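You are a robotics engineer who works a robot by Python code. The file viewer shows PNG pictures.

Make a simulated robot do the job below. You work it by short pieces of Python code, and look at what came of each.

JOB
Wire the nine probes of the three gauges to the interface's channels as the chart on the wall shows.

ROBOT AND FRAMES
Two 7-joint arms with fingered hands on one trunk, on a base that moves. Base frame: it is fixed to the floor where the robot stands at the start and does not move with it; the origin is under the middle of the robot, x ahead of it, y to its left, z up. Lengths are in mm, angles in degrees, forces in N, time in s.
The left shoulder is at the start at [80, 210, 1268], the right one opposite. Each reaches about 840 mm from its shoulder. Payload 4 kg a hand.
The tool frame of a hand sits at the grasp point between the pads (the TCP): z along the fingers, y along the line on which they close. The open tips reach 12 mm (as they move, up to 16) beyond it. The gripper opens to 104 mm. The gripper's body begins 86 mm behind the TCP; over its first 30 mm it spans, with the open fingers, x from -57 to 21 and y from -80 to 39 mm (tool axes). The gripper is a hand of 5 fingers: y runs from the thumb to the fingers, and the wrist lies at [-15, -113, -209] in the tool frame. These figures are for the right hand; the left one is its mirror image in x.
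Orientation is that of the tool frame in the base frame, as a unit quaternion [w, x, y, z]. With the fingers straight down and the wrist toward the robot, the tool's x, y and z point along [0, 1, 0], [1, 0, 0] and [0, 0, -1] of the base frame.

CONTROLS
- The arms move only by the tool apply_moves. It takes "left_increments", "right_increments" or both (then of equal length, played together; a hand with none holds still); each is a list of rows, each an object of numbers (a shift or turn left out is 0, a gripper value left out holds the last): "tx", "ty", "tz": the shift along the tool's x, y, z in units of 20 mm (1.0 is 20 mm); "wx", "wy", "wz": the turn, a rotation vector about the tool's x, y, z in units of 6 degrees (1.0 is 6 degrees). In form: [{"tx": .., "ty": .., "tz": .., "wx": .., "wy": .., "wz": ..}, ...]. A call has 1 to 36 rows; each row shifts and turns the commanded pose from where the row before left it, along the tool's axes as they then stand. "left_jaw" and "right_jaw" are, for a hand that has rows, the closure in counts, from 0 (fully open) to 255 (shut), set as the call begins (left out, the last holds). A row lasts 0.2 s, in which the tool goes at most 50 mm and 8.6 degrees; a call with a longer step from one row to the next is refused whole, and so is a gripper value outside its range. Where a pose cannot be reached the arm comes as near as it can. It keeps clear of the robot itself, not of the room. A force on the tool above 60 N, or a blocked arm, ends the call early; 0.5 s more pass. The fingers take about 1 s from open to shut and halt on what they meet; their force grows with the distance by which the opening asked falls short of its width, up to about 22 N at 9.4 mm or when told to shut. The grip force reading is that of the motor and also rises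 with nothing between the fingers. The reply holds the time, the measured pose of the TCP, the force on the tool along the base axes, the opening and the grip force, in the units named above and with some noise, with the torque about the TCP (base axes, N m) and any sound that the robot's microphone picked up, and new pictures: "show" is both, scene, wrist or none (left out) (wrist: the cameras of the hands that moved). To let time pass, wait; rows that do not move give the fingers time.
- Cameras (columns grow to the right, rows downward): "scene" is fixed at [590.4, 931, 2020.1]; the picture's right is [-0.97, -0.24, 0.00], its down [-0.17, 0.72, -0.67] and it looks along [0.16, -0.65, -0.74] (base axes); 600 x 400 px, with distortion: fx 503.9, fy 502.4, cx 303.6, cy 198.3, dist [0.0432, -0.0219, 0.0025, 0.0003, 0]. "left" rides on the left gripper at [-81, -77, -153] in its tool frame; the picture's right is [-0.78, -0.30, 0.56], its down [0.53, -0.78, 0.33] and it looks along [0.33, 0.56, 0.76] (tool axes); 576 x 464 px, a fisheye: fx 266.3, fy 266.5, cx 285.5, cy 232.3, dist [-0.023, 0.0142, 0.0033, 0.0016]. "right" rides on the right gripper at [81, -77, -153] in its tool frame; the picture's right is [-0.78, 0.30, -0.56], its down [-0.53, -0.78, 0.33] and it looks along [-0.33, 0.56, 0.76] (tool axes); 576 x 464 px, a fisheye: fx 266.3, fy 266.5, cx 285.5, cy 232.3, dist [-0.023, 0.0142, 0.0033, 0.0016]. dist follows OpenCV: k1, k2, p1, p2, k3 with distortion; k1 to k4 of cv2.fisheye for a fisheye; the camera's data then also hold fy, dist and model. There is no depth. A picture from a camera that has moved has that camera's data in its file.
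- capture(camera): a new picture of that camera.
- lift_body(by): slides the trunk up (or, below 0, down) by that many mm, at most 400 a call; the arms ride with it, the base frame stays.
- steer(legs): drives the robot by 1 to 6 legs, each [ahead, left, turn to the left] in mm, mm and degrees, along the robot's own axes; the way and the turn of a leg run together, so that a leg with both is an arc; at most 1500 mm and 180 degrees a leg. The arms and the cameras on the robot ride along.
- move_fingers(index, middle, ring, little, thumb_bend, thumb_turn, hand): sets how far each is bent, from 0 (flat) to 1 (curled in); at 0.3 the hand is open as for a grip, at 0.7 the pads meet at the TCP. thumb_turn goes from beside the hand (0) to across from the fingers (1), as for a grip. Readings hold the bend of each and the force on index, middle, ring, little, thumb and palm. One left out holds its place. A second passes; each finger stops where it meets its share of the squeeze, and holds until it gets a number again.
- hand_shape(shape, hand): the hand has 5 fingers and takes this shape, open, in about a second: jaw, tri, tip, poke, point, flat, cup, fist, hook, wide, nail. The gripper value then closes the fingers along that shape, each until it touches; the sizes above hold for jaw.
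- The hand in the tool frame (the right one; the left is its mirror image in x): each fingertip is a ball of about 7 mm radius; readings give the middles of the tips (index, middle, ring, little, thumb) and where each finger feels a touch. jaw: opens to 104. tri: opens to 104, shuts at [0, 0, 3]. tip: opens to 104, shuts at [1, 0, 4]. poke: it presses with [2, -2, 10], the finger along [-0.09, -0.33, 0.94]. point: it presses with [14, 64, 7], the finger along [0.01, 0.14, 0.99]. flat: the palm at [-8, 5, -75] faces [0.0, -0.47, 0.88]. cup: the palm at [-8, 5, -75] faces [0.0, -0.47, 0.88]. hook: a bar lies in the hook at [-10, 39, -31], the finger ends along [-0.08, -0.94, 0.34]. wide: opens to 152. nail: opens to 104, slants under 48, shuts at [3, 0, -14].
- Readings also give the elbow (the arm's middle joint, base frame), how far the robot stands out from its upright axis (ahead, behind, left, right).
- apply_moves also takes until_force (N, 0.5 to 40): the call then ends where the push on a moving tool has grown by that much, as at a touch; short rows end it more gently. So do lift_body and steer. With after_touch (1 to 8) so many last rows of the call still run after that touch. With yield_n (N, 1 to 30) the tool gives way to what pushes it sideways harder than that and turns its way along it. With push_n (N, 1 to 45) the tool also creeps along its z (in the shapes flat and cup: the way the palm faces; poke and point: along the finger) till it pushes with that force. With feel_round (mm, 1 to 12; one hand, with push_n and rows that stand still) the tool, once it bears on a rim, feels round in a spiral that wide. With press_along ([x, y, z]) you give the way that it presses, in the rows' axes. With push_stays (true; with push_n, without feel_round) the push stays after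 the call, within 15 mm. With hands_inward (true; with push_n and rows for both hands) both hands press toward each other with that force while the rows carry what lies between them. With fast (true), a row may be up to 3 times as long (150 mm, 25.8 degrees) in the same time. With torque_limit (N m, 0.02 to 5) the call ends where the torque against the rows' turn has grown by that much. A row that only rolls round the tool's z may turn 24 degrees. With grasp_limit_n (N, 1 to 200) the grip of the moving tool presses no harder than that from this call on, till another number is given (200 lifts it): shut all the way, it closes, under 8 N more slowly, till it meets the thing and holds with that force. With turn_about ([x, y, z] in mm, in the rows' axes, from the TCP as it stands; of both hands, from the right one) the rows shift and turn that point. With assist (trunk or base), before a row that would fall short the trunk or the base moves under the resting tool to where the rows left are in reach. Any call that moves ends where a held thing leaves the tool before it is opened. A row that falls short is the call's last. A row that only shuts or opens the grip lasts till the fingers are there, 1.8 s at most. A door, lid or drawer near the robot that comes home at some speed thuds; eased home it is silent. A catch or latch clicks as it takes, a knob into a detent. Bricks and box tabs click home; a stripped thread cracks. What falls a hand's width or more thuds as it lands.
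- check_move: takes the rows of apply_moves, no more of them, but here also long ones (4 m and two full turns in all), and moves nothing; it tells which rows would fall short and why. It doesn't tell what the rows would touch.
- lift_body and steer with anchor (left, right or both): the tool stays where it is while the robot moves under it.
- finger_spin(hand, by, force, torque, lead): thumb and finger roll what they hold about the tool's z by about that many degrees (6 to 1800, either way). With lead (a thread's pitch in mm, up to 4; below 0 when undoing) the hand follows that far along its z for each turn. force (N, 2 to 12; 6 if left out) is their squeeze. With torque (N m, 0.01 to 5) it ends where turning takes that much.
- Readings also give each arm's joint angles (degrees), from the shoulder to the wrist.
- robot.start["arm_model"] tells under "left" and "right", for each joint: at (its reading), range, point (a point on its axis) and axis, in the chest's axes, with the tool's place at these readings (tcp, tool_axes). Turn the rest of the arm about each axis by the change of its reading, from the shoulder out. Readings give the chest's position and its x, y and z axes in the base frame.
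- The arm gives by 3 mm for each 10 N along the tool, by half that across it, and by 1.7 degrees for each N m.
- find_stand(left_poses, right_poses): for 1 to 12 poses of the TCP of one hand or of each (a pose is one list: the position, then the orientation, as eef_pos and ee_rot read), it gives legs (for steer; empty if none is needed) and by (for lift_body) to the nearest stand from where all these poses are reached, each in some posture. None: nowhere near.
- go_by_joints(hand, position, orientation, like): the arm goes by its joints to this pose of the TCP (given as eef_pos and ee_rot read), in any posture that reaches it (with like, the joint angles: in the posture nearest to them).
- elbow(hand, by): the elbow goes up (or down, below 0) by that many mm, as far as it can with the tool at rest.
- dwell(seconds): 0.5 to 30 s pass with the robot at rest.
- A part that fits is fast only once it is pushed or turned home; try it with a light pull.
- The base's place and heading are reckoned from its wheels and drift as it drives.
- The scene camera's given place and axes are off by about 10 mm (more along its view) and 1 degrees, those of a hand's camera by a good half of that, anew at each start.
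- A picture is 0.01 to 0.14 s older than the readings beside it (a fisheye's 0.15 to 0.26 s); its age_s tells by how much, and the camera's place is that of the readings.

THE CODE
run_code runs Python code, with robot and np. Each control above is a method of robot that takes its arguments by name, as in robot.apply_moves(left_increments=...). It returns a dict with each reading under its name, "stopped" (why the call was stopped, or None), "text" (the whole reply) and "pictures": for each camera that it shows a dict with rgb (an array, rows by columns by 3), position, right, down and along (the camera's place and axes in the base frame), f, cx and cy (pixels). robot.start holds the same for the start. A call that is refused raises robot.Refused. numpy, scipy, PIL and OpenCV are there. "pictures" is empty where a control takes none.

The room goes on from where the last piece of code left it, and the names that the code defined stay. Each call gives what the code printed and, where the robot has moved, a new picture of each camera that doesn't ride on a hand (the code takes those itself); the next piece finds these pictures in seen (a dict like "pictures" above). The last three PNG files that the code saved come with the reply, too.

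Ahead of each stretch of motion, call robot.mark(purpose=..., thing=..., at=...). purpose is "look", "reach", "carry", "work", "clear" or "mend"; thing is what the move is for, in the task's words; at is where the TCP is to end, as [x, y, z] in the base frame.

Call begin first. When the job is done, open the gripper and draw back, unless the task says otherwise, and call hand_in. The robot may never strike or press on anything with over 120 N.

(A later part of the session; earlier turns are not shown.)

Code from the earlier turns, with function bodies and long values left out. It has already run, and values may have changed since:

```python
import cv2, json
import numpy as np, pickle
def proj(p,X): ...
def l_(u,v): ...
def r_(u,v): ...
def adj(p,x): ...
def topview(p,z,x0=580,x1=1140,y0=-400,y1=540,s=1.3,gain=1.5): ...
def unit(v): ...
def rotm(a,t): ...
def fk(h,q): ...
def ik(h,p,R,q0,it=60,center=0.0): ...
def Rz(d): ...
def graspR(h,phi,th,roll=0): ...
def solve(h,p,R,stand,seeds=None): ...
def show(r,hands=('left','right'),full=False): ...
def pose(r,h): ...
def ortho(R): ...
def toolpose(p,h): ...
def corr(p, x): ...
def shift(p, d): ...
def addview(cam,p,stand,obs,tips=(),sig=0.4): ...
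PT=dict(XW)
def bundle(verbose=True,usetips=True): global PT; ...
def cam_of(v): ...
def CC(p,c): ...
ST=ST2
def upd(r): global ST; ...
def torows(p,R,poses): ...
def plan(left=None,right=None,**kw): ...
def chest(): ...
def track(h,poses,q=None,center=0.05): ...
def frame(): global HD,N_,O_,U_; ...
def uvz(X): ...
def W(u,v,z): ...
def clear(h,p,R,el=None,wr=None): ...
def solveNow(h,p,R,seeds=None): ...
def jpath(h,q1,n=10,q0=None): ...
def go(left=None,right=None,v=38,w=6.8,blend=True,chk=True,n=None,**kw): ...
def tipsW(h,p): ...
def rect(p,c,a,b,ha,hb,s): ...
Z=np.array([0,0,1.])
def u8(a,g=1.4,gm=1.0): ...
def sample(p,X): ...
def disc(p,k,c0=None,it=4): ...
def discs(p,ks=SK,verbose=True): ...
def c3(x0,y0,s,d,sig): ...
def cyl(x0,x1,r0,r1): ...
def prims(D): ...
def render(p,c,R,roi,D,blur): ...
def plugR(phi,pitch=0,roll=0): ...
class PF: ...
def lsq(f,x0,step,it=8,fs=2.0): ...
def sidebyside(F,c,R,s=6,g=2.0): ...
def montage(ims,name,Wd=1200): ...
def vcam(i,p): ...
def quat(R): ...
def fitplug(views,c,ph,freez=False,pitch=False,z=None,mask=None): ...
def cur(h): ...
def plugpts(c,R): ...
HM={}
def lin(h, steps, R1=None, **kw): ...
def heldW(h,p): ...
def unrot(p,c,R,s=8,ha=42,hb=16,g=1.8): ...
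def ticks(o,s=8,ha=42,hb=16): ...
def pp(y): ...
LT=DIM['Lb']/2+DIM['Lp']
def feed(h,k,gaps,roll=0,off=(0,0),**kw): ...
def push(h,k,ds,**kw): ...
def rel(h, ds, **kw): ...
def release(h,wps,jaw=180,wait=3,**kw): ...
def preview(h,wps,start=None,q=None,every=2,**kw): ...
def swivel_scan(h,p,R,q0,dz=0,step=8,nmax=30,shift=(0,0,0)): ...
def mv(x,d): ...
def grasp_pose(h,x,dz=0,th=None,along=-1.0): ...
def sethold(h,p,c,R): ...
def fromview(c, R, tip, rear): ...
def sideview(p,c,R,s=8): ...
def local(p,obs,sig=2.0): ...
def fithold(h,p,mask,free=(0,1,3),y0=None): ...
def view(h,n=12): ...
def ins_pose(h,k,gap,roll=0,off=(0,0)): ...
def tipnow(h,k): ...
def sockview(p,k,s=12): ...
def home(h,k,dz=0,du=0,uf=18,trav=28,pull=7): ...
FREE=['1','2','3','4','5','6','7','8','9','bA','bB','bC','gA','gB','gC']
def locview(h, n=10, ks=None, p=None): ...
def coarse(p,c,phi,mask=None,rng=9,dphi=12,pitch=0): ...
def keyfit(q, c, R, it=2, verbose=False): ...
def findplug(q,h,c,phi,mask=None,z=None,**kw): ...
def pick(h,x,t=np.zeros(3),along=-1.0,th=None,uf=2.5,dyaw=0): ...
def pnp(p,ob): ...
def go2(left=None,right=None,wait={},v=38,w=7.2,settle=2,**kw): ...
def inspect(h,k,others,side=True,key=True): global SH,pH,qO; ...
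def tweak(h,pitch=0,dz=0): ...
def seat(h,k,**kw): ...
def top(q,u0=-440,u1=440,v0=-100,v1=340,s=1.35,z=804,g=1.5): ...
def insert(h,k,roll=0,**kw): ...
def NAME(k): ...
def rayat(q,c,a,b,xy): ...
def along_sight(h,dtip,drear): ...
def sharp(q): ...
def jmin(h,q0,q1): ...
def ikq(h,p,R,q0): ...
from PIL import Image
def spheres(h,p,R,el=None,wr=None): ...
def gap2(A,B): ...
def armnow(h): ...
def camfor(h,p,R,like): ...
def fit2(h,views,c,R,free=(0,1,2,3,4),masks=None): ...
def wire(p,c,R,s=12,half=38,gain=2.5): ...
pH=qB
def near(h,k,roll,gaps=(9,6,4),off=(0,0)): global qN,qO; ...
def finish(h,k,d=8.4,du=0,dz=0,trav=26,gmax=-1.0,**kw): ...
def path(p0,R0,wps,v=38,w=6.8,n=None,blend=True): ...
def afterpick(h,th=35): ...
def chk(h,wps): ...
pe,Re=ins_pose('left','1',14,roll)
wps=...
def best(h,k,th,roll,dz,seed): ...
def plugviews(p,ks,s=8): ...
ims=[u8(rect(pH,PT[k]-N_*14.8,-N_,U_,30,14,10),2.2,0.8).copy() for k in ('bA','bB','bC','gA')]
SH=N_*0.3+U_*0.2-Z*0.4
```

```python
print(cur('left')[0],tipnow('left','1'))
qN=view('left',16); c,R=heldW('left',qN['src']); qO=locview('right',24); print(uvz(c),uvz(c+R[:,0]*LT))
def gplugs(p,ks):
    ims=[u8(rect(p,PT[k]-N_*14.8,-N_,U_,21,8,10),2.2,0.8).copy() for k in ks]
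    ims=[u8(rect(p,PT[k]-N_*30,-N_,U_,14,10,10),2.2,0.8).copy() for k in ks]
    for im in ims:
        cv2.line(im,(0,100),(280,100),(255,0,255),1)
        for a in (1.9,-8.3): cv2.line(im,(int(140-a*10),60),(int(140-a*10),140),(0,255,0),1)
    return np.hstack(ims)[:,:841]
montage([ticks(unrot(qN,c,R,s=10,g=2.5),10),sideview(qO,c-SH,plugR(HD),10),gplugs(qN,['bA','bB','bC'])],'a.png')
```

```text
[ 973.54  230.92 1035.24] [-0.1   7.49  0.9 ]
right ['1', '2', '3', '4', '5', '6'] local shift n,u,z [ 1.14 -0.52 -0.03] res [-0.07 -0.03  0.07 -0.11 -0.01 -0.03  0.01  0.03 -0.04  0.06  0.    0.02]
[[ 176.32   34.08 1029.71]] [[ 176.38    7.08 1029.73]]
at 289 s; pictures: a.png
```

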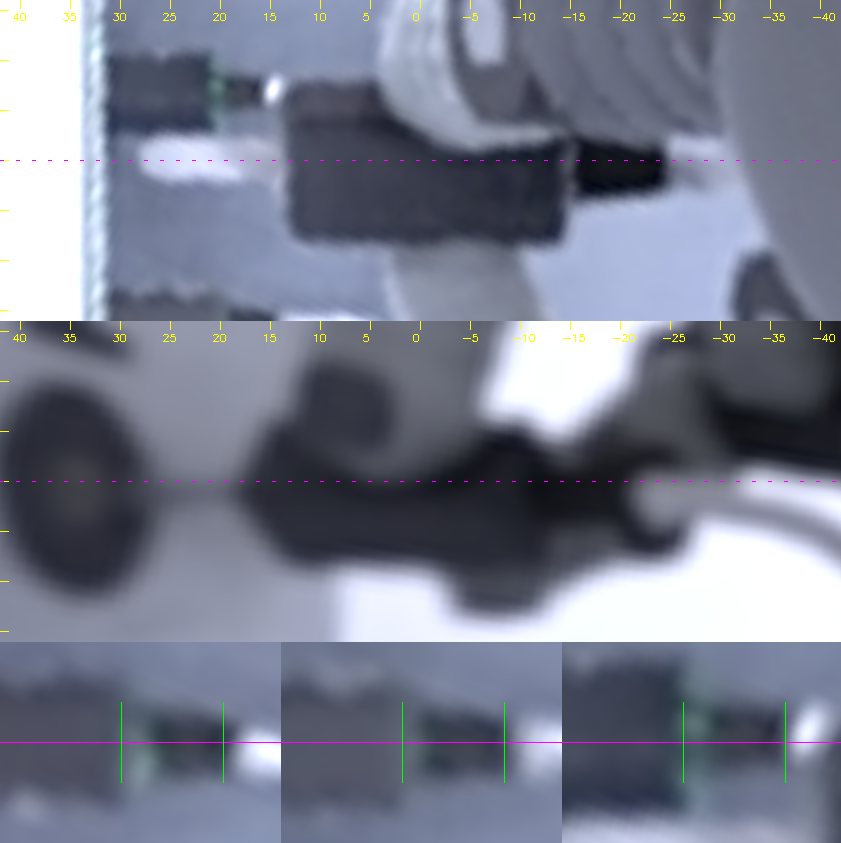

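```python
def finish(h,k,d=8.4,du=0,dz=0,trav=26,gap0=None,force=False,**kw):
    # gap0: the gap seen in the pictures at the start
    global SH
    if gap0 is not None: SH=SH+N_*(gap0-tipnow(h,k)[1])
    o='left' if h=='right' else 'right'
    n=int(round(d/1.4)); ds=[(d/n,du if i==0 else 0,dz if i==0 else 0) for i in range(n)]
    r=rel(h,ds,until_force=3); g=tipnow(h,k)[1]; print('gap',g); p=view(h,8); ims=[sockview(p,k,10)]
    if g<-1.0 or not r['stopped']:
        ok,im=seat(h,k,trav=trav,pull=8,**kw); ims.append(im)
        if ok and k in FREE: FREE.remove(k)
    else: ok=False; print('NOT IN')
    qo=locview(o,12,ks=[x for x in FREE if x!=k]); ims.append(sideview(qo,PT[k]-N_*13.3,plugR(HD),10))
    montage(ims,'a.png'); return ok
ok=finish('left','1',10.5,gap0=5.2)
```

```text
t 291.4 stopped None
left pos [983.3, 230.1, 1033.0] F [-2.9, 2.2, -0.2] w 9.8 gf 22.3 ff [21.0, 0.0, 0.1, 0.0, 19.7, 0.1] q [41.6, 73.2, -80.5, 107.5, 59.5, -104.5, 159.5] elb [825.6, 516.6, 1182.7]
   F n,u,z [-3.15  1.83 -0.2 ] tcp [ 179.11   28.14 1033.67] []
gap -4.9688702631775294
t 295.0 stopped None
left pos [1000.6, 227.5, 1034.4] F [-6.8, 2.7, 3.0] w 9.9 gf 22.1 ff [20.1, 0.1, 0.0, 0.1, 20.9, 0.0] q [40.0, 74.3, -80.0, 103.4, 60.1, -103.3, 157.6] elb [832.0, 514.0, 1187.3]
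   F n,u,z [-7.08  1.85  3.  ] tcp [ 177.87   11.98 1034.3 ] ['heard: snap']
   tip [ -0.74 -21.13  -0.15] [-7.42, 2.09, 2.86]
t 295.9 stopped None
left pos [999.4, 228.1, 1034.4] F [3.7, 0.0, 0.5] w 9.3 gf 22.0 ff [21.0, 0.0, 0.0, 0.0, 20.3, 0.1] q [40.3, 74.0, -80.0, 104.6, 59.6, -103.6, 158.4] elb [829.6, 512.3, 1186.2]
   F n,u,z [3.67 0.45 0.5 ] tcp [ 177.1    12.11 1035.37] []
SNAP
right ['2', '3', '4', '5', '6'] local shift n,u,z [ 0.84 -0.24  0.14] res [ 0.01  0.04 -0.03  0.05 -0.01  0.03  0.    0.01  0.04 -0.09]
at 296 s; pictures: scene, a.png
```

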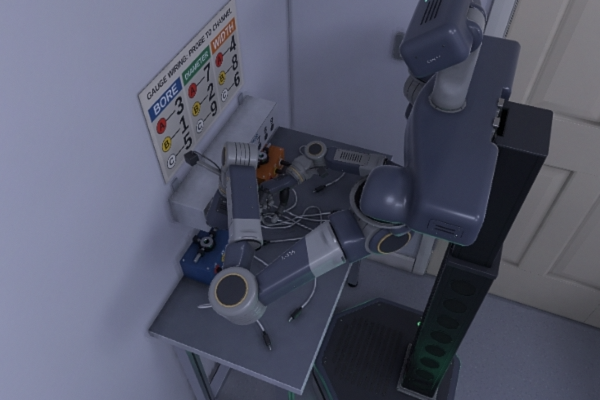

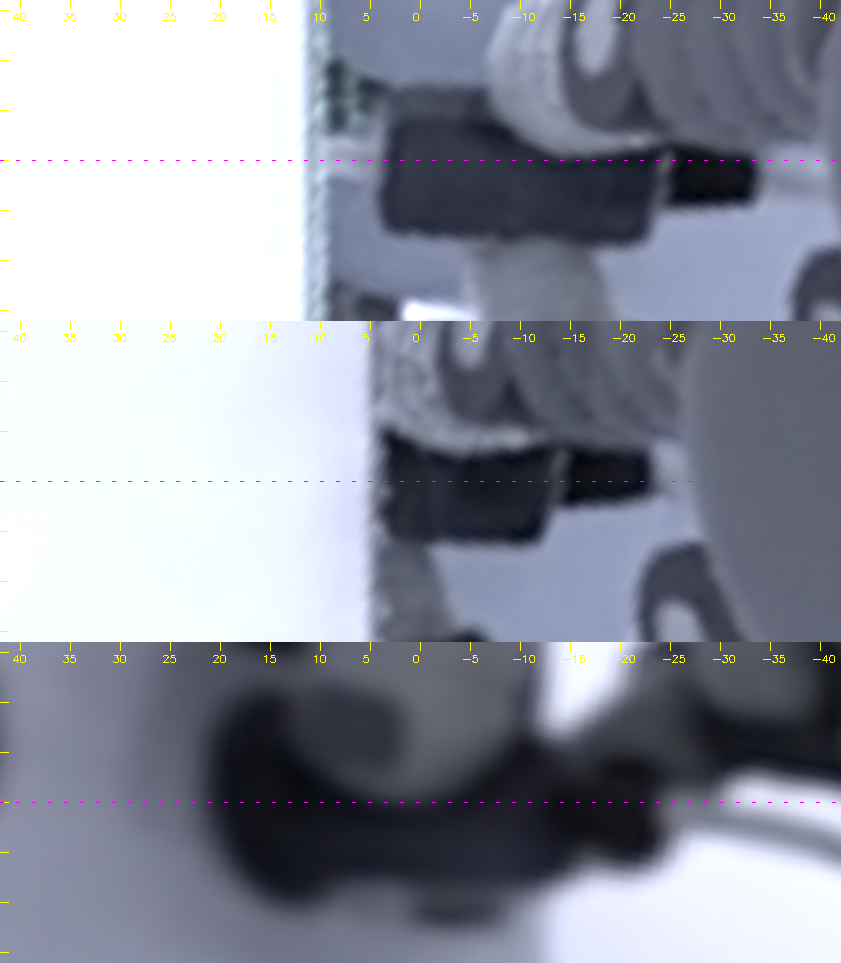

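```python
qR=locview('right',16)
xM3,im=findplug(qR,'right',W(72,67,806),25,HM['right']); montage([im],'a.png')
for th in (18,25):
    gp,gR=grasp_pose('right',np.r_[xM3[:3],xM3[3]+3,0],th=th)
    w1=[(W(55,100,880),graspR('right',65,30,-12)),(gp+Z*40,gR)]
    w2=[(gp,gR),(gp+Z*30-N_*10,gR),(W(125,215,865),graspR('right',85,th)),(W(60,350,885),graspR('right',115,th)),(W(-70,310,960),graspR('right',70,th)),(W(-160,140,1030),graspR('right',10,th,5)),(PT['9']-N_*41+Z*6,graspR('right',HD,th,8)),(PT['9']-N_*5+Z*6,graspR('right',HD,th,8))]
    print(th,chk('right',w1+w2))
    qq=preview('right',w1+w2,every=4)
```

```text
right ['2', '3', '4', '5', '6'] local shift n,u,z [ 0.84 -0.24  0.14] res [ 0.01  0.04 -0.03  0.05 -0.01  0.03 -0.    0.01  0.04 -0.09]
  span front-rear 37.8
plug [928.92 122.17 806.     9.15] [ 65.18  69.38 806.  ]
18 right hand would fall short: row 7, 8, 9, 10 (row 7: the arm would meet the robot's body; short by 27.0 mm and 7.0 degrees; another posture of the arm reaches the last pose; with assist the robot looks for a place from which the rows are in reach)
[ 38.  74. 882.] [-45.  -2.  41.  87.  75. -57. -53.] 0.0 [516. -84. 974.] (35, 'gauges', 5)
[ 48.  93. 881.] [-39. -15.  13. 102.  30. -24.   6.] 0.0 [ 459. -126.  989.] (68, 'gauges', 0)
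[ 55. 100. 880.] [ -7. -14. -33. 105. -39. -44.  75.] 0.0 [459. -89. 985.] (73, 'table', 0)
[ 60.  89. 875.] [-12.   7. -48.  95. -41. -85. 107.] 0.0 [572. -91. 974.] (65, 'table', 0)
[ 64.  72. 857.] [ -33.   25.  -32.   75.  -29. -105.  127.] 0.0 [651. -40. 994.] (46, 'table', 0)
[ 67.  97. 848.] [ -40.   20.  -22.   79.  -33. -103.  122.] 0.0 [620. -39. 985.] (36, 'table', 0)
[ 98. 139. 857.] [-41.   9. -24.  93. -36. -91. 102.] 0.0 [575. -68. 974.] (45, 'table', 0)
[124. 190. 861.] [-39.  -0. -26. 103. -32. -76.  80.] 0.0 [533. -96. 973.] (50, 'table', 0)
[ 94. 304. 874.] [-39. -24. -26. 120. -26. -60.  52.] 0.0 [ 432. -160. 1007.] (63, 'table', 0)
[ 24. 343. 904.] [-40. -46. -23. 134. -30. -51.  49.] 0.0 [ 358. -209. 1078.] (92, 'table', 0)
[-59. 315. 953.] [-33. -61. -26. 145. -49. -54.  72.] 2.1 [ 305. -206. 1145.] (126, 'door', 17)
[-75. 307. 963.] [-30. -62. -29. 145. -56. -56.  78.] 10.0 [ 297. -194. 1150.] (137, 'door', 17)
[-88. 297. 973.] [-26. -61. -32. 145. -60. -61.  81.] 17.2 [ 293. -175. 1142.] (154, 'door', 17)
[-100.  284.  982.] [-20. -56. -36. 145. -62. -67.  80.] 23.1 [ 297. -147. 1119.] (170, 'table', 0)
[-111.  268.  992.] [-11. -48. -41. 145. -61. -76.  75.] 26.2 [ 313. -105. 1084.] (179, 'table', 0)
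[-121.  249. 1001.] [  3. -38. -49. 145. -60. -86.  69.] 24.6 [ 349.  -58. 1046.] (188, 'table', 0)
[-130.  229. 1009.] [ 19. -29. -58. 145. -57. -95.  63.] 17.3 [ 400.  -25. 1016.] (196, 'table', 0)
[-138.  206. 1017.] [  35.  -20.  -68.  145.  -53. -104.   61.] 4.9 [451. -17. 995.] (182, 'iface', 1)
[-147.  182. 1023.] [  63.  -27.  -88.  142.  -58. -101.   55.] 0.0 [ 482.   42. 1005.] (162, 'iface', 1)
[-176.   54. 1035.] [105. -64. -99. 113. -85. -76.  62.] 7.8 [ 630.  177. 1139.] (44, 'iface', 0)
[-177.   22. 1035.] [105. -64. -99. 108. -86. -73.  68.] 26.4 [ 630.  177. 1139.] (13, 'iface', 0)
[-177.    5. 1035.] [105. -64. -99. 107. -87. -70.  70.] 35.7 [ 630.  177. 1139.] (-4, 'iface', 0)
25 right hand would fall short: row 7, 8, 9, 10 (row 7: the arm would meet the robot's body; short by 22.0 mm and 6.0 degrees; another posture of the arm reaches the last pose; with assist the robot looks for a place from which the rows are in reach)
[ 38.  74. 882.] [-45.  -2.  41.  87.  75. -57. -53.] 0.0 [516. -84. 974.] (35, 'gauges', 5)
[ 48.  93. 881.] [-39. -15.  13. 102.  30. -24.   6.] 0.0 [ 459. -126.  989.] (68, 'gauges', 0)
[ 55. 100. 880.] [ -7. -14. -32. 105. -39. -44.  75.] 0.0 [458. -89. 986.] (73, 'table', 0)
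[ 60.  88. 875.] [-10.   5. -50.  95. -44. -81. 110.] 0.0 [559. -93. 973.] (65, 'gauges', 0)
[ 64.  72. 856.] [ -31.   22.  -35.   77.  -32. -103.  133.] 0.0 [639. -49. 989.] (45, 'table', 0)
[ 68.  99. 849.] [-38.  15. -26.  83. -37. -98. 127.] 0.0 [603. -55. 979.] (37, 'table', 0)
[ 99. 141. 857.] [-37.   4. -27.  96. -39. -83. 106.] 0.0 [551. -85. 973.] (45, 'table', 0)
[125. 192. 862.] [-34.  -6. -28. 105. -31. -65.  80.] 0.0 [ 504. -109.  977.] (50, 'table', 0)
[ 92. 308. 875.] [-38. -30. -22. 121. -17. -50.  47.] 0.0 [ 407. -168. 1022.] (63, 'table', 0)
[ 23. 342. 905.] [-39. -51. -17. 134. -16. -40.  42.] 0.0 [ 338. -210. 1100.] (93, 'table', 0)
[-60. 315. 954.] [-57. -63. -15. 145. -50. -55.  97.] 1.1 [ 371. -292. 1154.] (48, 'door', 17)
[-75. 307. 964.] [-58. -63. -17. 145. -56. -60. 105.] 8.0 [ 375. -295. 1155.] (45, 'door', 17)
[-89. 297. 973.] [-52. -63. -20. 145. -59. -62. 107.] 15.6 [ 353. -276. 1154.] (62, 'door', 17)
[-100.  283.  983.] [-45. -60. -22. 145. -60. -65. 106.] 22.9 [ 337. -250. 1140.] (86, 'door', 17)
[-111.  267.  992.] [-38. -53. -24. 145. -60. -72. 102.] 28.7 [ 334. -214. 1108.] (121, 'door', 17)
[-121.  249. 1001.] [-30. -41. -27. 145. -56. -83.  94.] 30.8 [ 353. -168. 1060.] (169, 'door', 17)
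[-130.  228. 1009.] [-23. -27. -27. 145. -51. -96.  86.] 26.8 [ 400. -127. 1014.] (197, 'table', 0)
[-139.  206. 1017.] [ -17.  -15.  -24.  145.  -45. -105.   82.] 16.2 [ 451. -103.  989.] (185, 'iface', 1)
[-147.  182. 1023.] [ -12.   -8.  -23.  145.  -41. -110.   80.] 0.3 [486. -90. 979.] (164, 'iface', 0)
[-176.   54. 1035.] [103. -61. -98. 116. -79. -74.  64.] 0.0 [ 619.  174. 1127.] (43, 'iface', 0)
[-177.   22. 1035.] [105. -64. -97. 110. -83. -69.  70.] 11.7 [ 630.  178. 1139.] (12, 'iface', 0)
[-177.    5. 1035.] [105. -64. -97. 108. -84. -67.  72.] 20.8 [ 630.  178. 1140.] (-5, 'iface', 0)
at 296 s; pictures: scene, a.png
```

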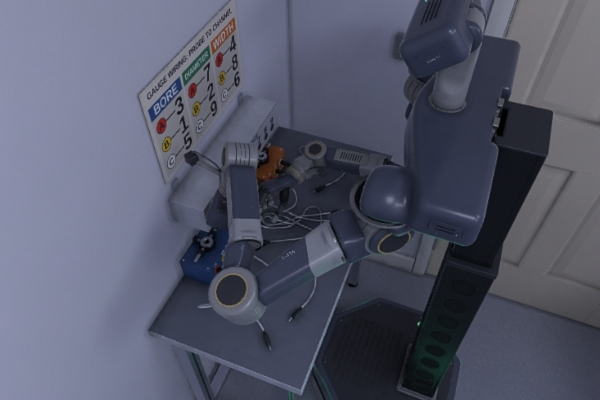

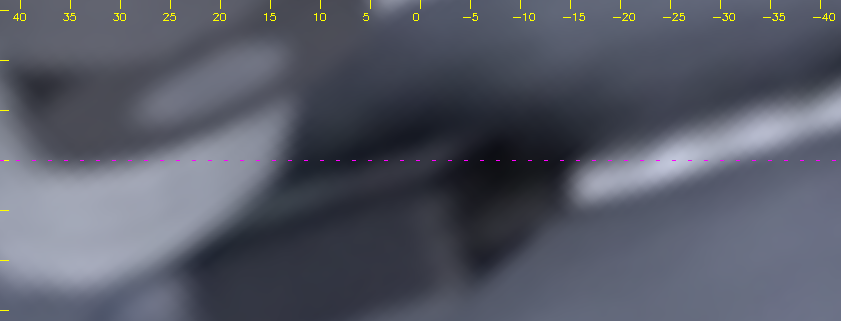

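```python
C,Rc=chest(); print(uvz(C), [uvz(Rc@fk(h,np.array(ST[h+'_joint angles']))[2][1]+C) for h in ('left','right')])
Image.fromarray(top(pH,-200,250,0,330,2.4,g=1.7)).save('a.png')
sc=view('scene',12); Image.fromarray(top(sc,150,450,-100,340,2.0,g=2.2)).save('b.png')
```

```text
[[  31.8   500.34 1273.2 ]] [array([[ 239.52,  422.3 , 1273.44]]), array([[-180.47,  425.41, 1273.13]])]
at 296 s; pictures: a.png, b.png
```

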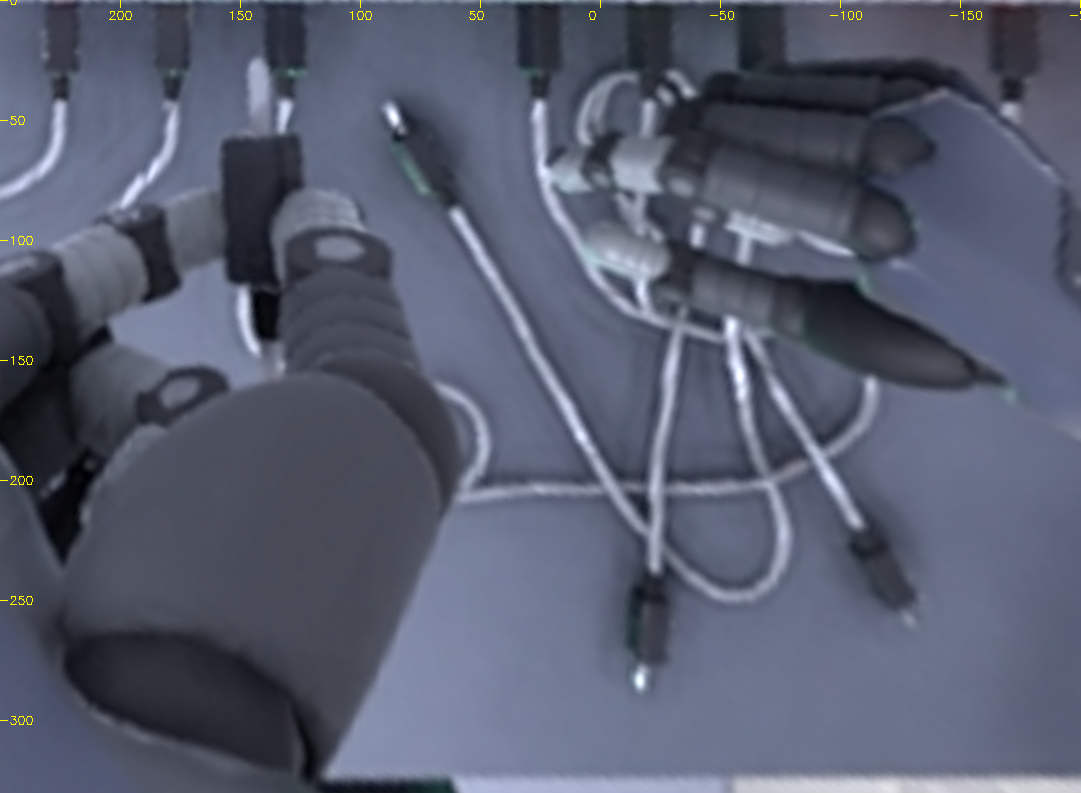

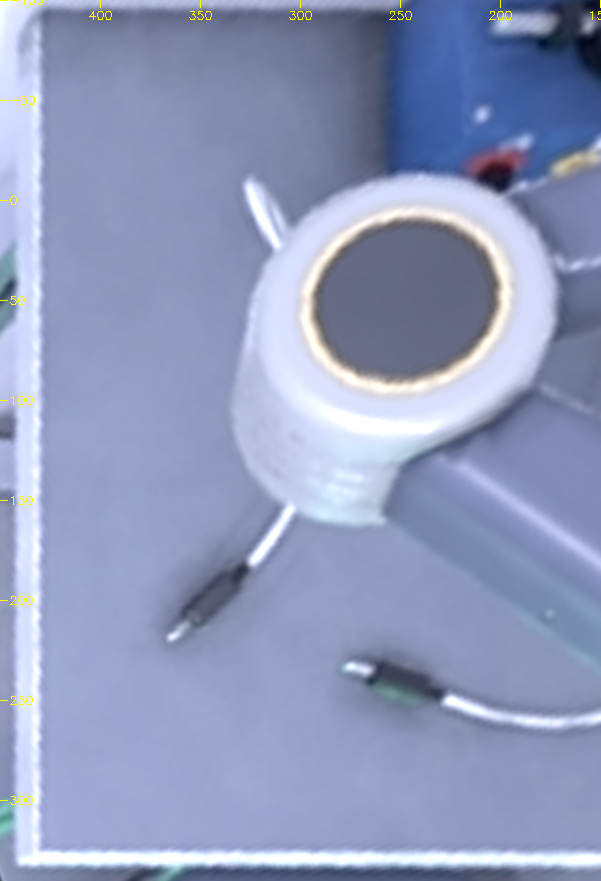

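```python
def best2(h,p,R,dz,shift=(0,0,0)):
    sg=1 if h=='left' else -1; out=[]
    C,Rc=chest(); C=C+[0,0,dz]+np.array(shift)
    seeds=[np.array([-54,47,44,96,-68,-108,83.]),np.array([45,55,-85,50,85,-105,-90.])] if h=='left' else [np.array([-33,25,-32,75,-29,-105,127.]),np.array([-77,-5,73,91,66,-57,-38.])]
    b=None
    for s in seeds:
        q,e=ik(h,Rc.T@(p-C),Rc.T@R,s,center=0.3)
        for m,q,el,wr in swivel_scan(h,p,R,q,dz=dz,shift=shift,step=12,nmax=16):
            E=uvz(el)[0]; Cu=uvz(C)[0]
            if sg*(E[0]-Cu[0])<40 and E[1]>Cu[1]-190 and E[2]>Cu[2]-330: continue
            if clear(h,p,R,el,wr)[0]<min(25,clear(h,p,R)[0]): continue
            if b is None or m>b[0]: b=(round(m),q.round().astype(int).tolist(),E.round().astype(int).tolist())
    return b
tasks=[('right','M3b',W(72,67,812),28),('right','M2b',W(98,206,812),89),('right','M1b',W(250,240,812),68),('right','R2b',W(-312,249,812),175),('right','R1b',W(-190,148,812),59),
       ('left','M4b',W(-18,258,812),-190),('left','M5a',W(-112,240,812),-160),('left','L2b',W(346,199,812),126)]
for h,n,p,ph in tasks:
    for dz in (0,120): print(h,n,dz,best2(h,p,graspR(h,ph,22),dz))
for h,k in (('right','9'),('right','7'),('right','5'),('left','2'),('left','4'),('right','4')):
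    for dz in (0,120,190): print(h,k,dz,best2(h,PT[k]-N_*25+Z*6,graspR(h,HD,22,15),dz))
```

```text
right M3b 0 (34, [-70, 17, 22, 74, -48, -81, 114], [-111, 408, 981])
right M3b 120 (40, [-67, 21, 24, 46, -56, -63, 132], [-95, 398, 1106])
right M2b 0 (44, [-61, -14, 3, 103, -20, -51, 66], [-258, 471, 986])
right M2b 120 (56, [-45, -10, -9, 77, -32, -30, 77], [-234, 476, 1102])
right M1b 0 (35, [-67, 19, -22, 72, -34, -80, 114], [-110, 386, 984])
right M1b 120 (39, [-66, 24, -31, 43, -34, -63, 133], [-89, 373, 1111])
right R2b 0 (16, [-91, -48, 81, 74, 84, -99, -93], [-406, 444, 1076])
right R2b 120 (4, [-103, -37, 91, 46, 74, -90, -110], [-360, 404, 1153])
right R1b 0 (36, [-10, -29, 16, 111, 16, -41, 22], [-203, 588, 1021])
right R1b 120 (44, [12, -22, 4, 84, 33, -25, -9], [-151, 553, 1122])
left M4b 0 (48, [38, 32, -99, 87, 72, -65, -38], [352, 306, 1020])
left M4b 120 (56, [28, 21, -87, 61, 71, -59, -61], [306, 337, 1113])
left M5a 0 (59, [25, 16, -85, 88, 41, -54, -4], [292, 358, 985])
left M5a 120 (60, [-47, 6, 3, 62, 43, -45, -37], [230, 415, 1093])
left L2b 0 (25, [55, 67, -119, 68, 102, -90, -113], [477, 274, 1164])
left L2b 120 (30, [44, 50, -115, 39, 96, -85, -127], [414, 262, 1209])
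right 9 0 (13, [-61, 111, 112, 109, -114, -35, 66], [72, 307, 1386])
right 9 120 (34, [-69, 36, 79, 102, -53, -81, 80], [-10, 381, 1149])
right 9 190 (36, [-69, 20, 71, 93, -41, -79, 95], [-85, 408, 1179])
right 7 0 (5, [-57, 41, 40, 102, -59, -110, 87], [-18, 333, 1038])
right 7 120 (27, [-75, 35, 67, 95, -56, -88, 97], [-17, 399, 1142])
right 7 190 (32, [-74, 24, 64, 87, -48, -83, 108], [-64, 409, 1186])
right 5 0 (-2, [-56, 43, 25, 91, -54, -117, 104], [-17, 324, 1042])
right 5 120 (20, [-73, 37, 52, 84, -57, -95, 112], [-14, 390, 1145])
right 5 190 (30, [-75, 33, 58, 76, -56, -85, 119], [-27, 402, 1206])
left 2 0 (4, [-58, 42, 39, 101, -59, -111, 90], [74, 334, 1039])
left 2 120 (24, [-74, 34, 64, 94, -56, -91, 100], [82, 398, 1139])
left 2 190 (30, [-73, 24, 60, 86, -47, -85, 111], [126, 406, 1185])
left 4 0 (-2, [0, 107, -114, 89, 88, -89, -174], [258, 137, 1367])
left 4 120 (16, [-68, 35, 43, 82, -53, -99, 117], [87, 378, 1138])
left 4 190 (30, [-76, 35, 59, 74, -58, -85, 121], [77, 400, 1211])
right 4 0 (-4, [-56, 46, 19, 84, -51, -119, 113], [-10, 315, 1051])
right 4 120 (16, [-68, 37, 39, 77, -53, -99, 121], [-20, 371, 1145])
right 4 190 (29, [-74, 37, 54, 69, -58, -86, 125], [-11, 393, 1217])
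at 296 s; pictures: none, as the robot has not moved
```

```python
for h,n,p,ph in tasks:
    print(h,n,best2(h,p,graspR(h,ph,22),150))
for th,ph in ((10,175),(10,160),(22,160)): print(th,ph,best2('right',W(-312,249,812),graspR('right',ph,th),150))
for h,k in (('right','5'),('right','6'),('left','2'),('left','3'),('left','4')):
    for roll in (8,18): print(h,k,roll,best2(h,PT[k]-N_*25+Z*6,graspR(h,HD,25,roll),150))
```

```text
right M3b (34, [-72, 26, 41, 36, -71, -55, 136], [-66, 401, 1146])
right M2b (58, [-42, -8, -11, 69, -38, -25, 83], [-225, 470, 1129])
right M1b (31, [-67, 28, -40, 33, -29, -59, 141], [-70, 363, 1151])
right R2b (-4, [-111, -35, 97, 36, 72, -87, -116], [-347, 385, 1176])
right R1b (47, [21, -19, -1, 76, 42, -23, -23], [-138, 536, 1147])
left M4b (51, [21, 26, -93, 53, -94, 50, 114], [305, 303, 1155])
left M5a (52, [7, 23, -88, 54, 70, -24, -25], [274, 309, 1147])
left L2b (25, [38, 41, -90, 27, 74, -89, -134], [376, 281, 1196])
10 175 (14, [-93, -32, 89, 50, 70, -82, -121], [-342, 439, 1170])
10 160 (24, [-83, -30, 88, 53, 70, -79, -114], [-327, 464, 1163])
22 160 (5, [-102, -38, 85, 39, 86, -80, -108], [-365, 408, 1187])
right 5 8 (25, [-77, 35, 55, 77, -64, -90, 120], [-17, 402, 1172])
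right 5 18 (28, [-78, 34, 59, 84, -55, -87, 116], [-23, 408, 1168])
right 6 8 (26, [-81, 35, 66, 84, -66, -85, 112], [-15, 416, 1172])
right 6 18 (28, [-77, 29, 62, 90, -51, -87, 111], [-41, 411, 1157])
left 2 8 (27, [-77, 28, 60, 89, -59, -88, 111], [109, 410, 1153])
left 2 18 (28, [-79, 30, 71, 94, -51, -84, 105], [93, 415, 1161])
left 3 8 (27, [-80, 35, 64, 82, -66, -86, 115], [74, 412, 1173])
left 3 18 (27, [-80, 33, 67, 89, -55, -85, 111], [80, 415, 1169])
left 4 8 (22, [-74, 35, 48, 75, -62, -93, 123], [82, 393, 1169])
left 4 18 (25, [-75, 33, 53, 83, -53, -90, 120], [89, 400, 1164])
at 296 s; pictures: none, as the robot has not moved
```

```python
xM3,im=findplug(pH,'left',W(73,67,806),24,HM['leftC'])
gp,gR=grasp_pose('right',np.r_[xM3[:3],xM3[3]+3,0],th=25)
w1=[(W(52,105,885),graspR('right',70,30,-14)),(gp+Z*48,gR)]
tp,tR=cur('left')
wl=[(tp-N_*14-tR[:,2]*26,tR),(W(275,125,1085),graspR('left',-45,22,18))]
qq=preview('left',wl,every=3); qq=preview('right',w1,every=3)
LS=spheres('left',*wl[-1]); print(gap2(LS,spheres('right',gp+Z*48,gR)),gap2(spheres('left',*wl[0]),spheres('right',gp+Z*48,gR)))
montage([im],'a.png')
```

```text
span front-rear 42.5
plug [934.79 132.39 806.    25.68] [ 76.04  64.8  806.  ]
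[ 183.   23. 1047.] [  42.   75.  -79.  106.   61. -105.  158.] 0.0 [ 827.  517. 1191.] (14, 'iface', 0)
[ 218.   74. 1073.] [  55.   79.  -78.  121.   66. -104.  147.] 0.0 [ 784.  569. 1214.] (61, 'iface', 0)
[ 257.  114. 1084.] [ 73.  82. -78. 131.  68. -96. 124.] 0.0 [ 707.  616. 1229.] (103, 'iface', 0)
[ 275.  125. 1085.] [ 81.  82. -78. 133.  68. -91. 111.] 0.0 [ 667.  627. 1226.] (118, 'iface', 0)
every row is in reach
[ 37.  75. 882.] [-46.  -3.  41.  87.  75. -57. -53.] 0.0 [515. -85. 974.] (37, 'gauges', 5)
[ 42.  94. 884.] [-45. -16.  22. 101.  52. -28. -17.] 0.0 [ 463. -132.  989.] (68, 'gauges', 4)
[ 48. 104. 885.] [-15. -18. -16. 107. -13. -29.  45.] 0.0 [438. -99. 993.] (78, 'gauges', 0)
[ 56. 103. 883.] [ -1. -12. -42. 105. -45. -52.  82.] 0.0 [466. -83. 983.] (75, 'table', 0)
[ 65.  88. 872.] [ -6.   7. -55.  95. -40. -82. 109.] 0.0 [571. -95. 974.] (62, 'table', 0)
[ 74.  67. 860.] [-21.  20. -43.  83. -30. -95. 122.] 0.0 [634. -70. 986.] (47, 'gauges', 0)
every row is in reach
110.32613179074386 44.64187021602682
at 296 s; pictures: scene, a.png
```

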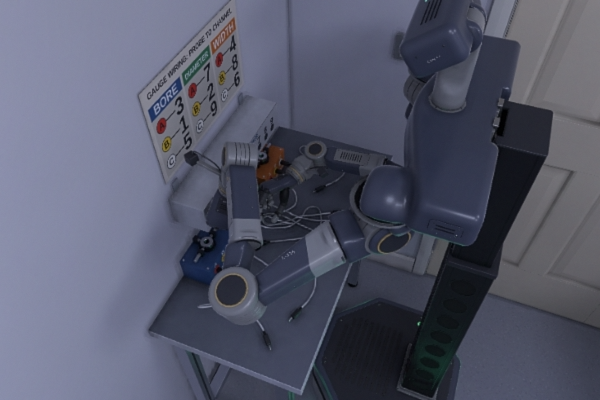

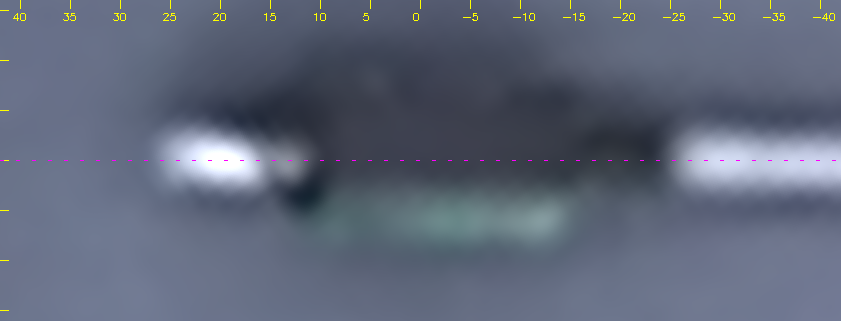

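```python
robot.mark(purpose='reach',thing='free plug of the DIAMETER probe C lead',at=gp.tolist())
r=go2(left=wl,right=w1,wait={'left':3},w=7.6,settle=1,left_jaw=185)
r=upd(robot.lift_body(by=140,anchor='both')); show(r); print(r['text'][-400:])
q=locview('right',12)
Image.fromarray(u8(q['rgb'],1.5,0.8)).resize((1152,928),Image.LANCZOS).save('b.png')
x,im=findplug(q,'right',xM3,xM3[3],HM['right']); montage([im],'a.png')
```

```text
t 300.8 stopped None
left pos [897.0, 338.9, 1082.4] F [0.7, 0.1, -0.1] w 30.4 gf 0.1 ff [0.1, 0.0, 0.1, 0.0, 0.1, 0.0] q [80.6, 79.5, -77.5, 133.7, 67.0, -92.9, 110.6] elb [665.6, 627.3, 1214.0]
right pos [931.0, 130.9, 860.8] F [-0.9, -0.5, -0.5] w 28.9 gf 0.1 ff [0.0, 0.1, 0.0, 0.0, 0.0, 0.0] q [-18.7, 20.0, -47.1, 83.8, -29.2, -95.7, 122.9] elb [635.9, -73.8, 987.5]
    [] rows 16
   err left [-2.59  1.26 -3.27] [-0.1   0.18 -0.16]
   err right [-0.63  1.7   0.32] [-0.06  0.13  0.1 ]
t 303.4 stopped None
left pos [896.4, 338.6, 1082.1] F [0.1, 0.0, 0.0] w 30.4 gf 0.0 ff [0.0, 0.0, 0.0, 0.0, 0.0, 0.0] q [88.9, 65.1, -112.9, 127.6, 33.8, -73.7, 110.4] elb [622.6, 617.9, 1294.2]
right pos [930.3, 130.6, 860.1] F [-0.6, -0.1, 0.2] w 28.9 gf 0.1 ff [0.0, 0.1, 0.0, 0.0, 0.0, 0.0] q [-23.2, 19.9, -49.0, 56.4, -29.6, -75.6, 141.2] elb [636.6, -65.4, 1127.6]
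-35.3, -7.7, -61.6], [0.4, -22.3, 2.1]]
right_joint angles: [-23.2, 19.9, -49.0, 56.4, -29.6, -75.6, 141.2]
right_elbow: [636.6, -65.4, 1127.6]
trunk travel left (down, up): [-788.0, 52.0]
robot x, y, heading: [492.5, 139.8, -7.3]
stands out: [464.0, 270.0, 563.0, 293.0]
chest position: [494.9, 142.7, 1412.8]
chest axes: [[0.9917, -0.1289, -0.0016], [0.1289, 0.9917, -0.0012], [0.0017, 0.001, 1.0]]
right ['7', '8', '9'] local shift n,u,z [-0.43 -0.29 -2.08] res [-0.05  0.01  0.08  0.01 -0.01 -0.05]
  span front-rear 39.0
plug [938.33 130.05 806.    40.66] [ 74.15  61.   806.  ]
at 303 s; pictures: scene, b.png, a.png
```

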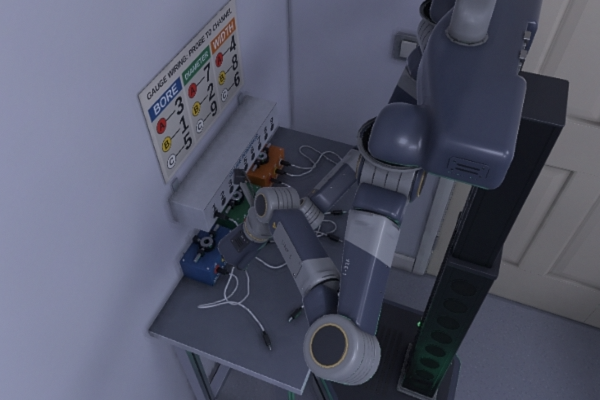

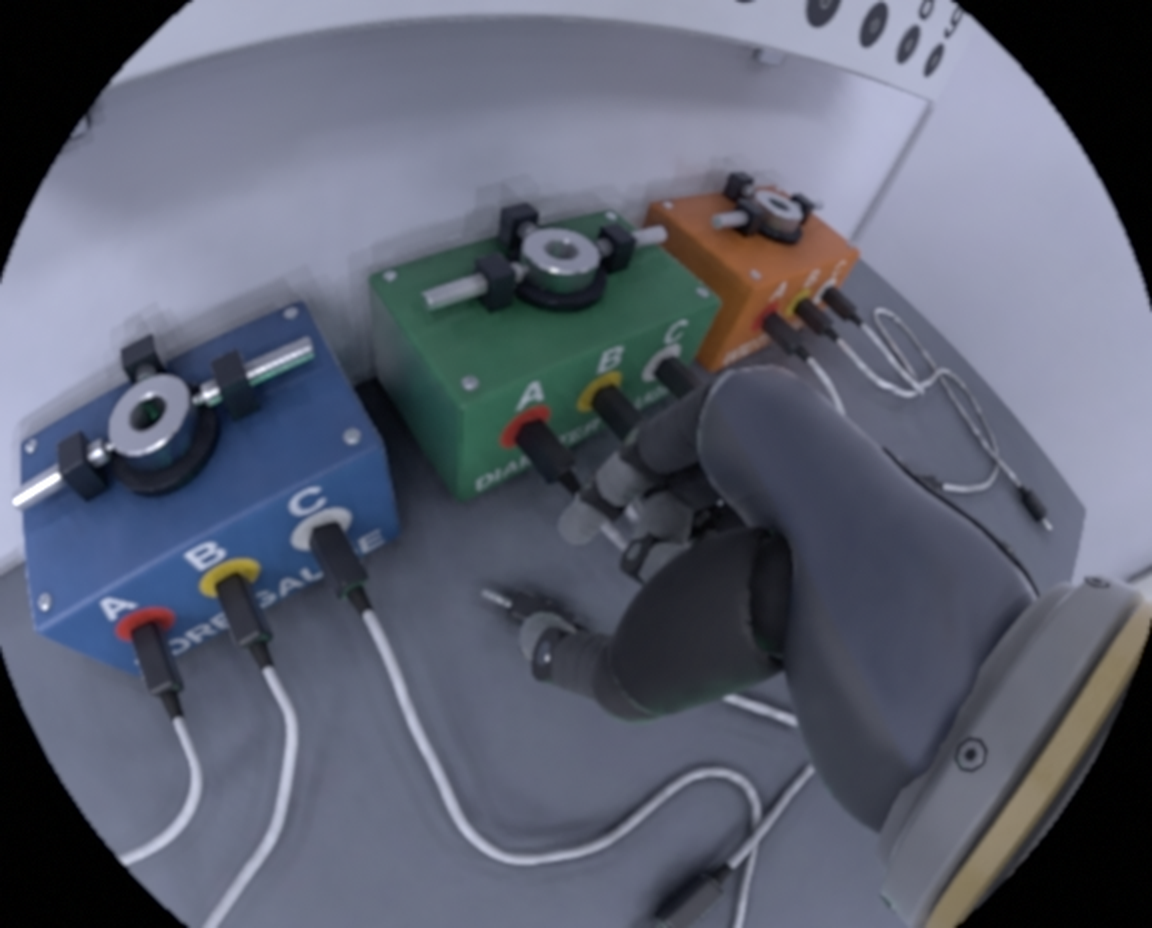

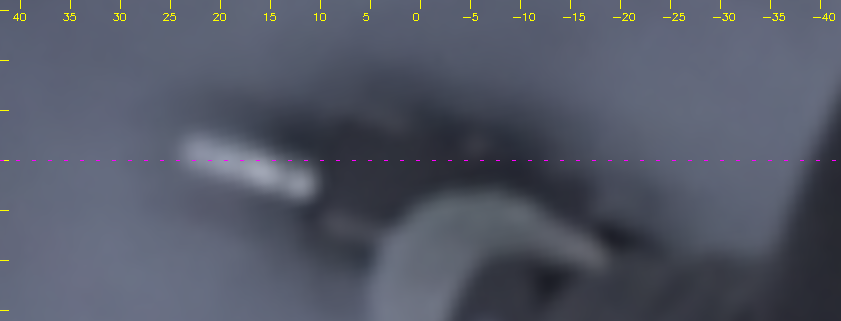

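```python
tipw=x[:3]+plugR(x[3])@np.array([23.8,-1.3,0]); x=np.r_[tipw-27.3*plugR(25.2)[:,0],25.2,0]; print(x,xM3,uvz(x[:3]))
im0=ticks(unrot(q,x[:3],plugR(x[3]),s=10,g=2.5),10)
r=pick('right',x,q['t'],th=25,dyaw=3)
if r is not None: montage([im0,afterpick('right',25)],'a.png'); print(ST['right_fingertips'])
```

```text
[932.54 132.95 806.    25.2    0.  ] [934.79 132.39 806.    25.68   0.  ] [[ 76.32  67.11 806.  ]]
t 306.5 stopped stopped in row 10 (right hand): the force on the tool changed by as much as was asked; the commanded pose now lies on the row's line, as far along as the tool got
right pos [931.0, 129.6, 813.0] F [-1.5, 0.2, 2.7] w 28.2 gf 0.0 ff [0.0, 0.1, 0.1, 0.0, 0.2, 0.1] q [-29.7, 23.1, -48.5, 42.4, -28.3, -68.9, 150.3] elb [644.9, -53.3, 1131.9]
   tcp [930.52 130.65 813.  ] last aim [929.65 130.85 804.76]
   touch height over aim 3.2384750466653713
t 308.9 stopped None
right pos [931.3, 129.7, 813.5] F [0.6, 0.5, 2.8] w 0.8 gf 22.0 ff [24.3, 0.0, 0.1, 0.0, 25.9, 0.0] q [-29.5, 22.9, -48.5, 42.7, -28.3, -68.8, 150.2] elb [645.8, -50.9, 1132.5]
   touch [[0.5, 5.0, 4.9], None, None, None, [-0.7, -8.1, 4.3]] tcp [930.96 130.78 814.14]
hold [-1.    0.65  7.42] [ 0.89 -0.17  0.42]
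[[0.5, 9.3, 5.0], [-7.6, -2.2, -57.9], [-25.1, -5.2, -65.0], [-37.3, -5.4, -70.0], [-0.2, -11.7, 2.9]]
at 309 s; pictures: scene, a.png
```

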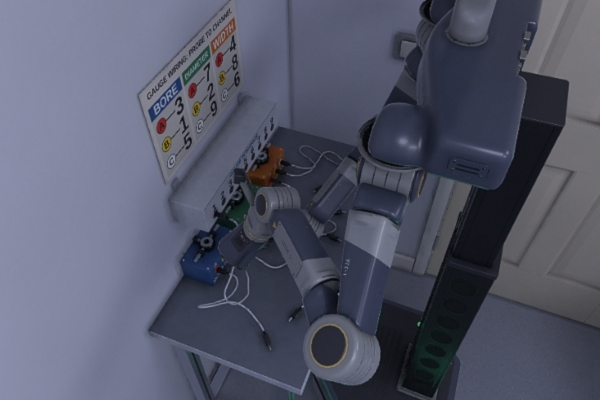

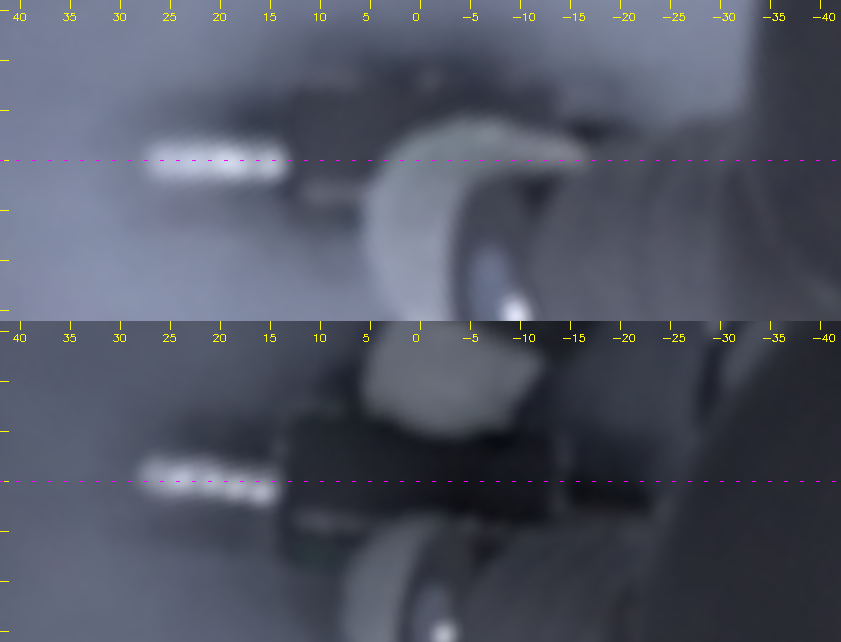

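```python
p=view('right'); c,R=fithold('right',p,HM['rightC']); sethold('right',p['src'],c,R)
SH=np.zeros(3); tp,tR=cur('right'); th=25; roll=8
pe,Re=ins_pose('right','9',14,roll)
w2=[(tp+Z*22-N_*12+U_*4,tR),(W(135,205,858),graspR('right',75,th)),(W(75,345,880),graspR('right',105,th)),(W(-60,320,950),graspR('right',75,th))]
w3=[(W(-150,160,1025),graspR('right',15,th,5)),(pe,Re)]
print(chk('right',w2+w3+[ins_pose('right','9',-24,roll)]))
qq=preview('right',w2+w3,every=3,w=7.6)
plv,Rlv=W(115,190,925),graspR('left',-100,22)
qq=preview('left',[(W(215,215,1040),graspR('left',-75,22,8)),(plv,Rlv)],every=3)
cam=camfor('left',plv,Rlv,pH['src']); print(uvz(cam['position']),proj(cam,np.array([PT['9']-N_*20,PT['5']])))
```

```text
hold change [ 0.85  0.33  0.   -0.88  0.    0.  ]
hold [-0.3   0.18  7.75] [ 0.89 -0.16  0.42]
every row is in reach
[ 76.  76. 831.] [-30.  21. -45.  48. -30. -72. 147.] 0.0 [ 638.  -54. 1128.] (20, 'table', 0)
[107. 128. 849.] [-26.   9. -44.  63. -40. -64. 130.] 0.0 [ 581.  -79. 1115.] (37, 'table', 0)
[135. 189. 856.] [-22.  -2. -43.  73. -45. -49. 109.] 0.0 [ 522.  -97. 1114.] (44, 'table', 0)
[107. 299. 868.] [-24. -25. -30.  89. -42. -28.  77.] 0.0 [ 408. -128. 1149.] (57, 'table', 0)
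[ 44. 340. 895.] [-34. -40. -17. 102. -32. -21.  63.] 0.0 [ 361. -176. 1196.] (84, 'table', 0)
[-60. 320. 950.] [-22. -59.  -9. 116. -34. -16.  69.] 0.0 [ 285. -147. 1275.] (139, 'table', 0)
[-105.  280.  985.] [ -7. -60. -10. 124. -34. -25.  73.] 0.0 [ 273.  -77. 1280.] (173, 'table', 0)
[-133.  211. 1013.] [ 11. -46. -22. 127. -38. -48.  78.] 0.0 [ 324.  -11. 1219.] (189, 'iface', 1)
[-157.  138. 1028.] [ 32. -24. -45. 119. -46. -75.  91.] 0.0 [ 429.   -0. 1146.] (124, 'iface', 0)
[-175.   57. 1036.] [  33.   16.  -63.  102.  -24. -108.  126.] 0.0 [ 587. -138. 1122.] (50, 'iface', 0)
[-177.   44. 1036.] [  26.   19.  -56.   98.  -22. -110.  129.] 0.0 [ 606. -138. 1125.] (37, 'iface', 0)
every row is in reach
[ 273.  141. 1081.] [  91.   66. -116.  129.   32.  -71.  109.] 0.0 [ 610.  617. 1298.] (131, 'iface', 0)
[ 240.  203. 1061.] [  99.   71. -139.  136.   10.  -57.  108.] 0.0 [ 577.  628. 1330.] (170, 'iface', 1)
[ 212.  215. 1038.] [ 105.   63. -145.  133.    4.  -53.   92.] 4.8 [ 551.  611. 1292.] (175, 'iface', 1)
[ 195.  212. 1020.] [ 105.   59. -145.  130.    6.  -50.   84.] 10.7 [ 553.  601. 1271.] (170, 'iface', 2)
[174. 209. 996.] [ 104.   53. -145.  124.    7.  -46.   75.] 16.9 [ 557.  587. 1247.] (165, 'iface', 2)
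[150. 202. 967.] [ 103.   47. -145.  117.    9.  -42.   66.] 21.7 [ 565.  568. 1220.] (155, 'table', 0)
[127. 195. 940.] [ 101.   42. -145.  110.    9.  -38.   60.] 22.9 [ 573.  550. 1199.] (128, 'table', 0)
[115. 190. 925.] [  99.   39. -145.  106.    8.  -36.   59.] 21.5 [ 580.  540. 1190.] (113, 'table', 0)
left hand would fall short: row 6, 7, 8, 9, 10 (row 6: joint 1, 3 at its end (1 is at the shoulder); short by 8.0 mm and 2.0 degrees; the last pose is in reach with the trunk moved by -150.0 mm; with assist the robot looks for a place from which the rows are in reach)
[[ 101.04  266.84 1096.74]] [[440.     6.83]
 [300.85  22.25]]
at 309 s; pictures: scene
```

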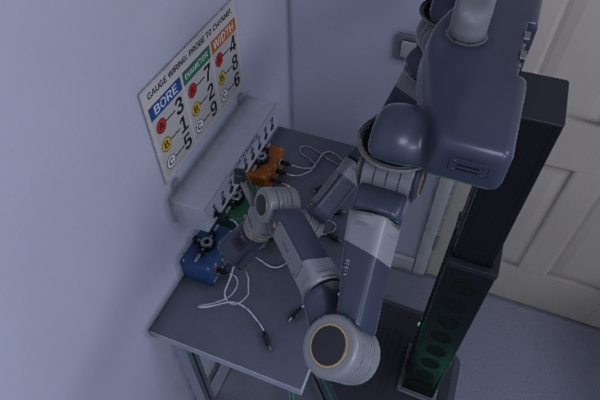

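```python
print(len(path(tp,tR,w2+w3,w=7.8)))
robot.mark(purpose='carry',thing='DIAMETER probe C lead to '+NAME('9'),at=pe.tolist())
r=go2(right=w2+w3,w=7.8,settle=2)
pH=view('right'); qL=view('left',8)
Image.fromarray(u8(pH['rgb'],1.4,0.85)).resize((1152,928),Image.LANCZOS).save('b.png')
sc=view('scene',12); Image.fromarray(top(sc,-440,440,-100,340,1.4,g=2.2)).save('a.png')
```

```text
28
t 315.3 stopped None
right pos [923.8, -122.6, 1033.9] F [-0.6, 0.2, 0.2] w 0.8 gf 9.9 ff [12.3, 0.0, 0.0, 0.0, 12.2, 0.0] q [25.9, 17.3, -54.8, 98.4, -23.7, -109.4, 128.1] elb [599.2, -132.9, 1123.8]
    [] rows 30
   err right [-0.68 -1.06 -2.29] [-0.    0.26 -0.26]
at 316 s; pictures: scene, b.png, a.png
```

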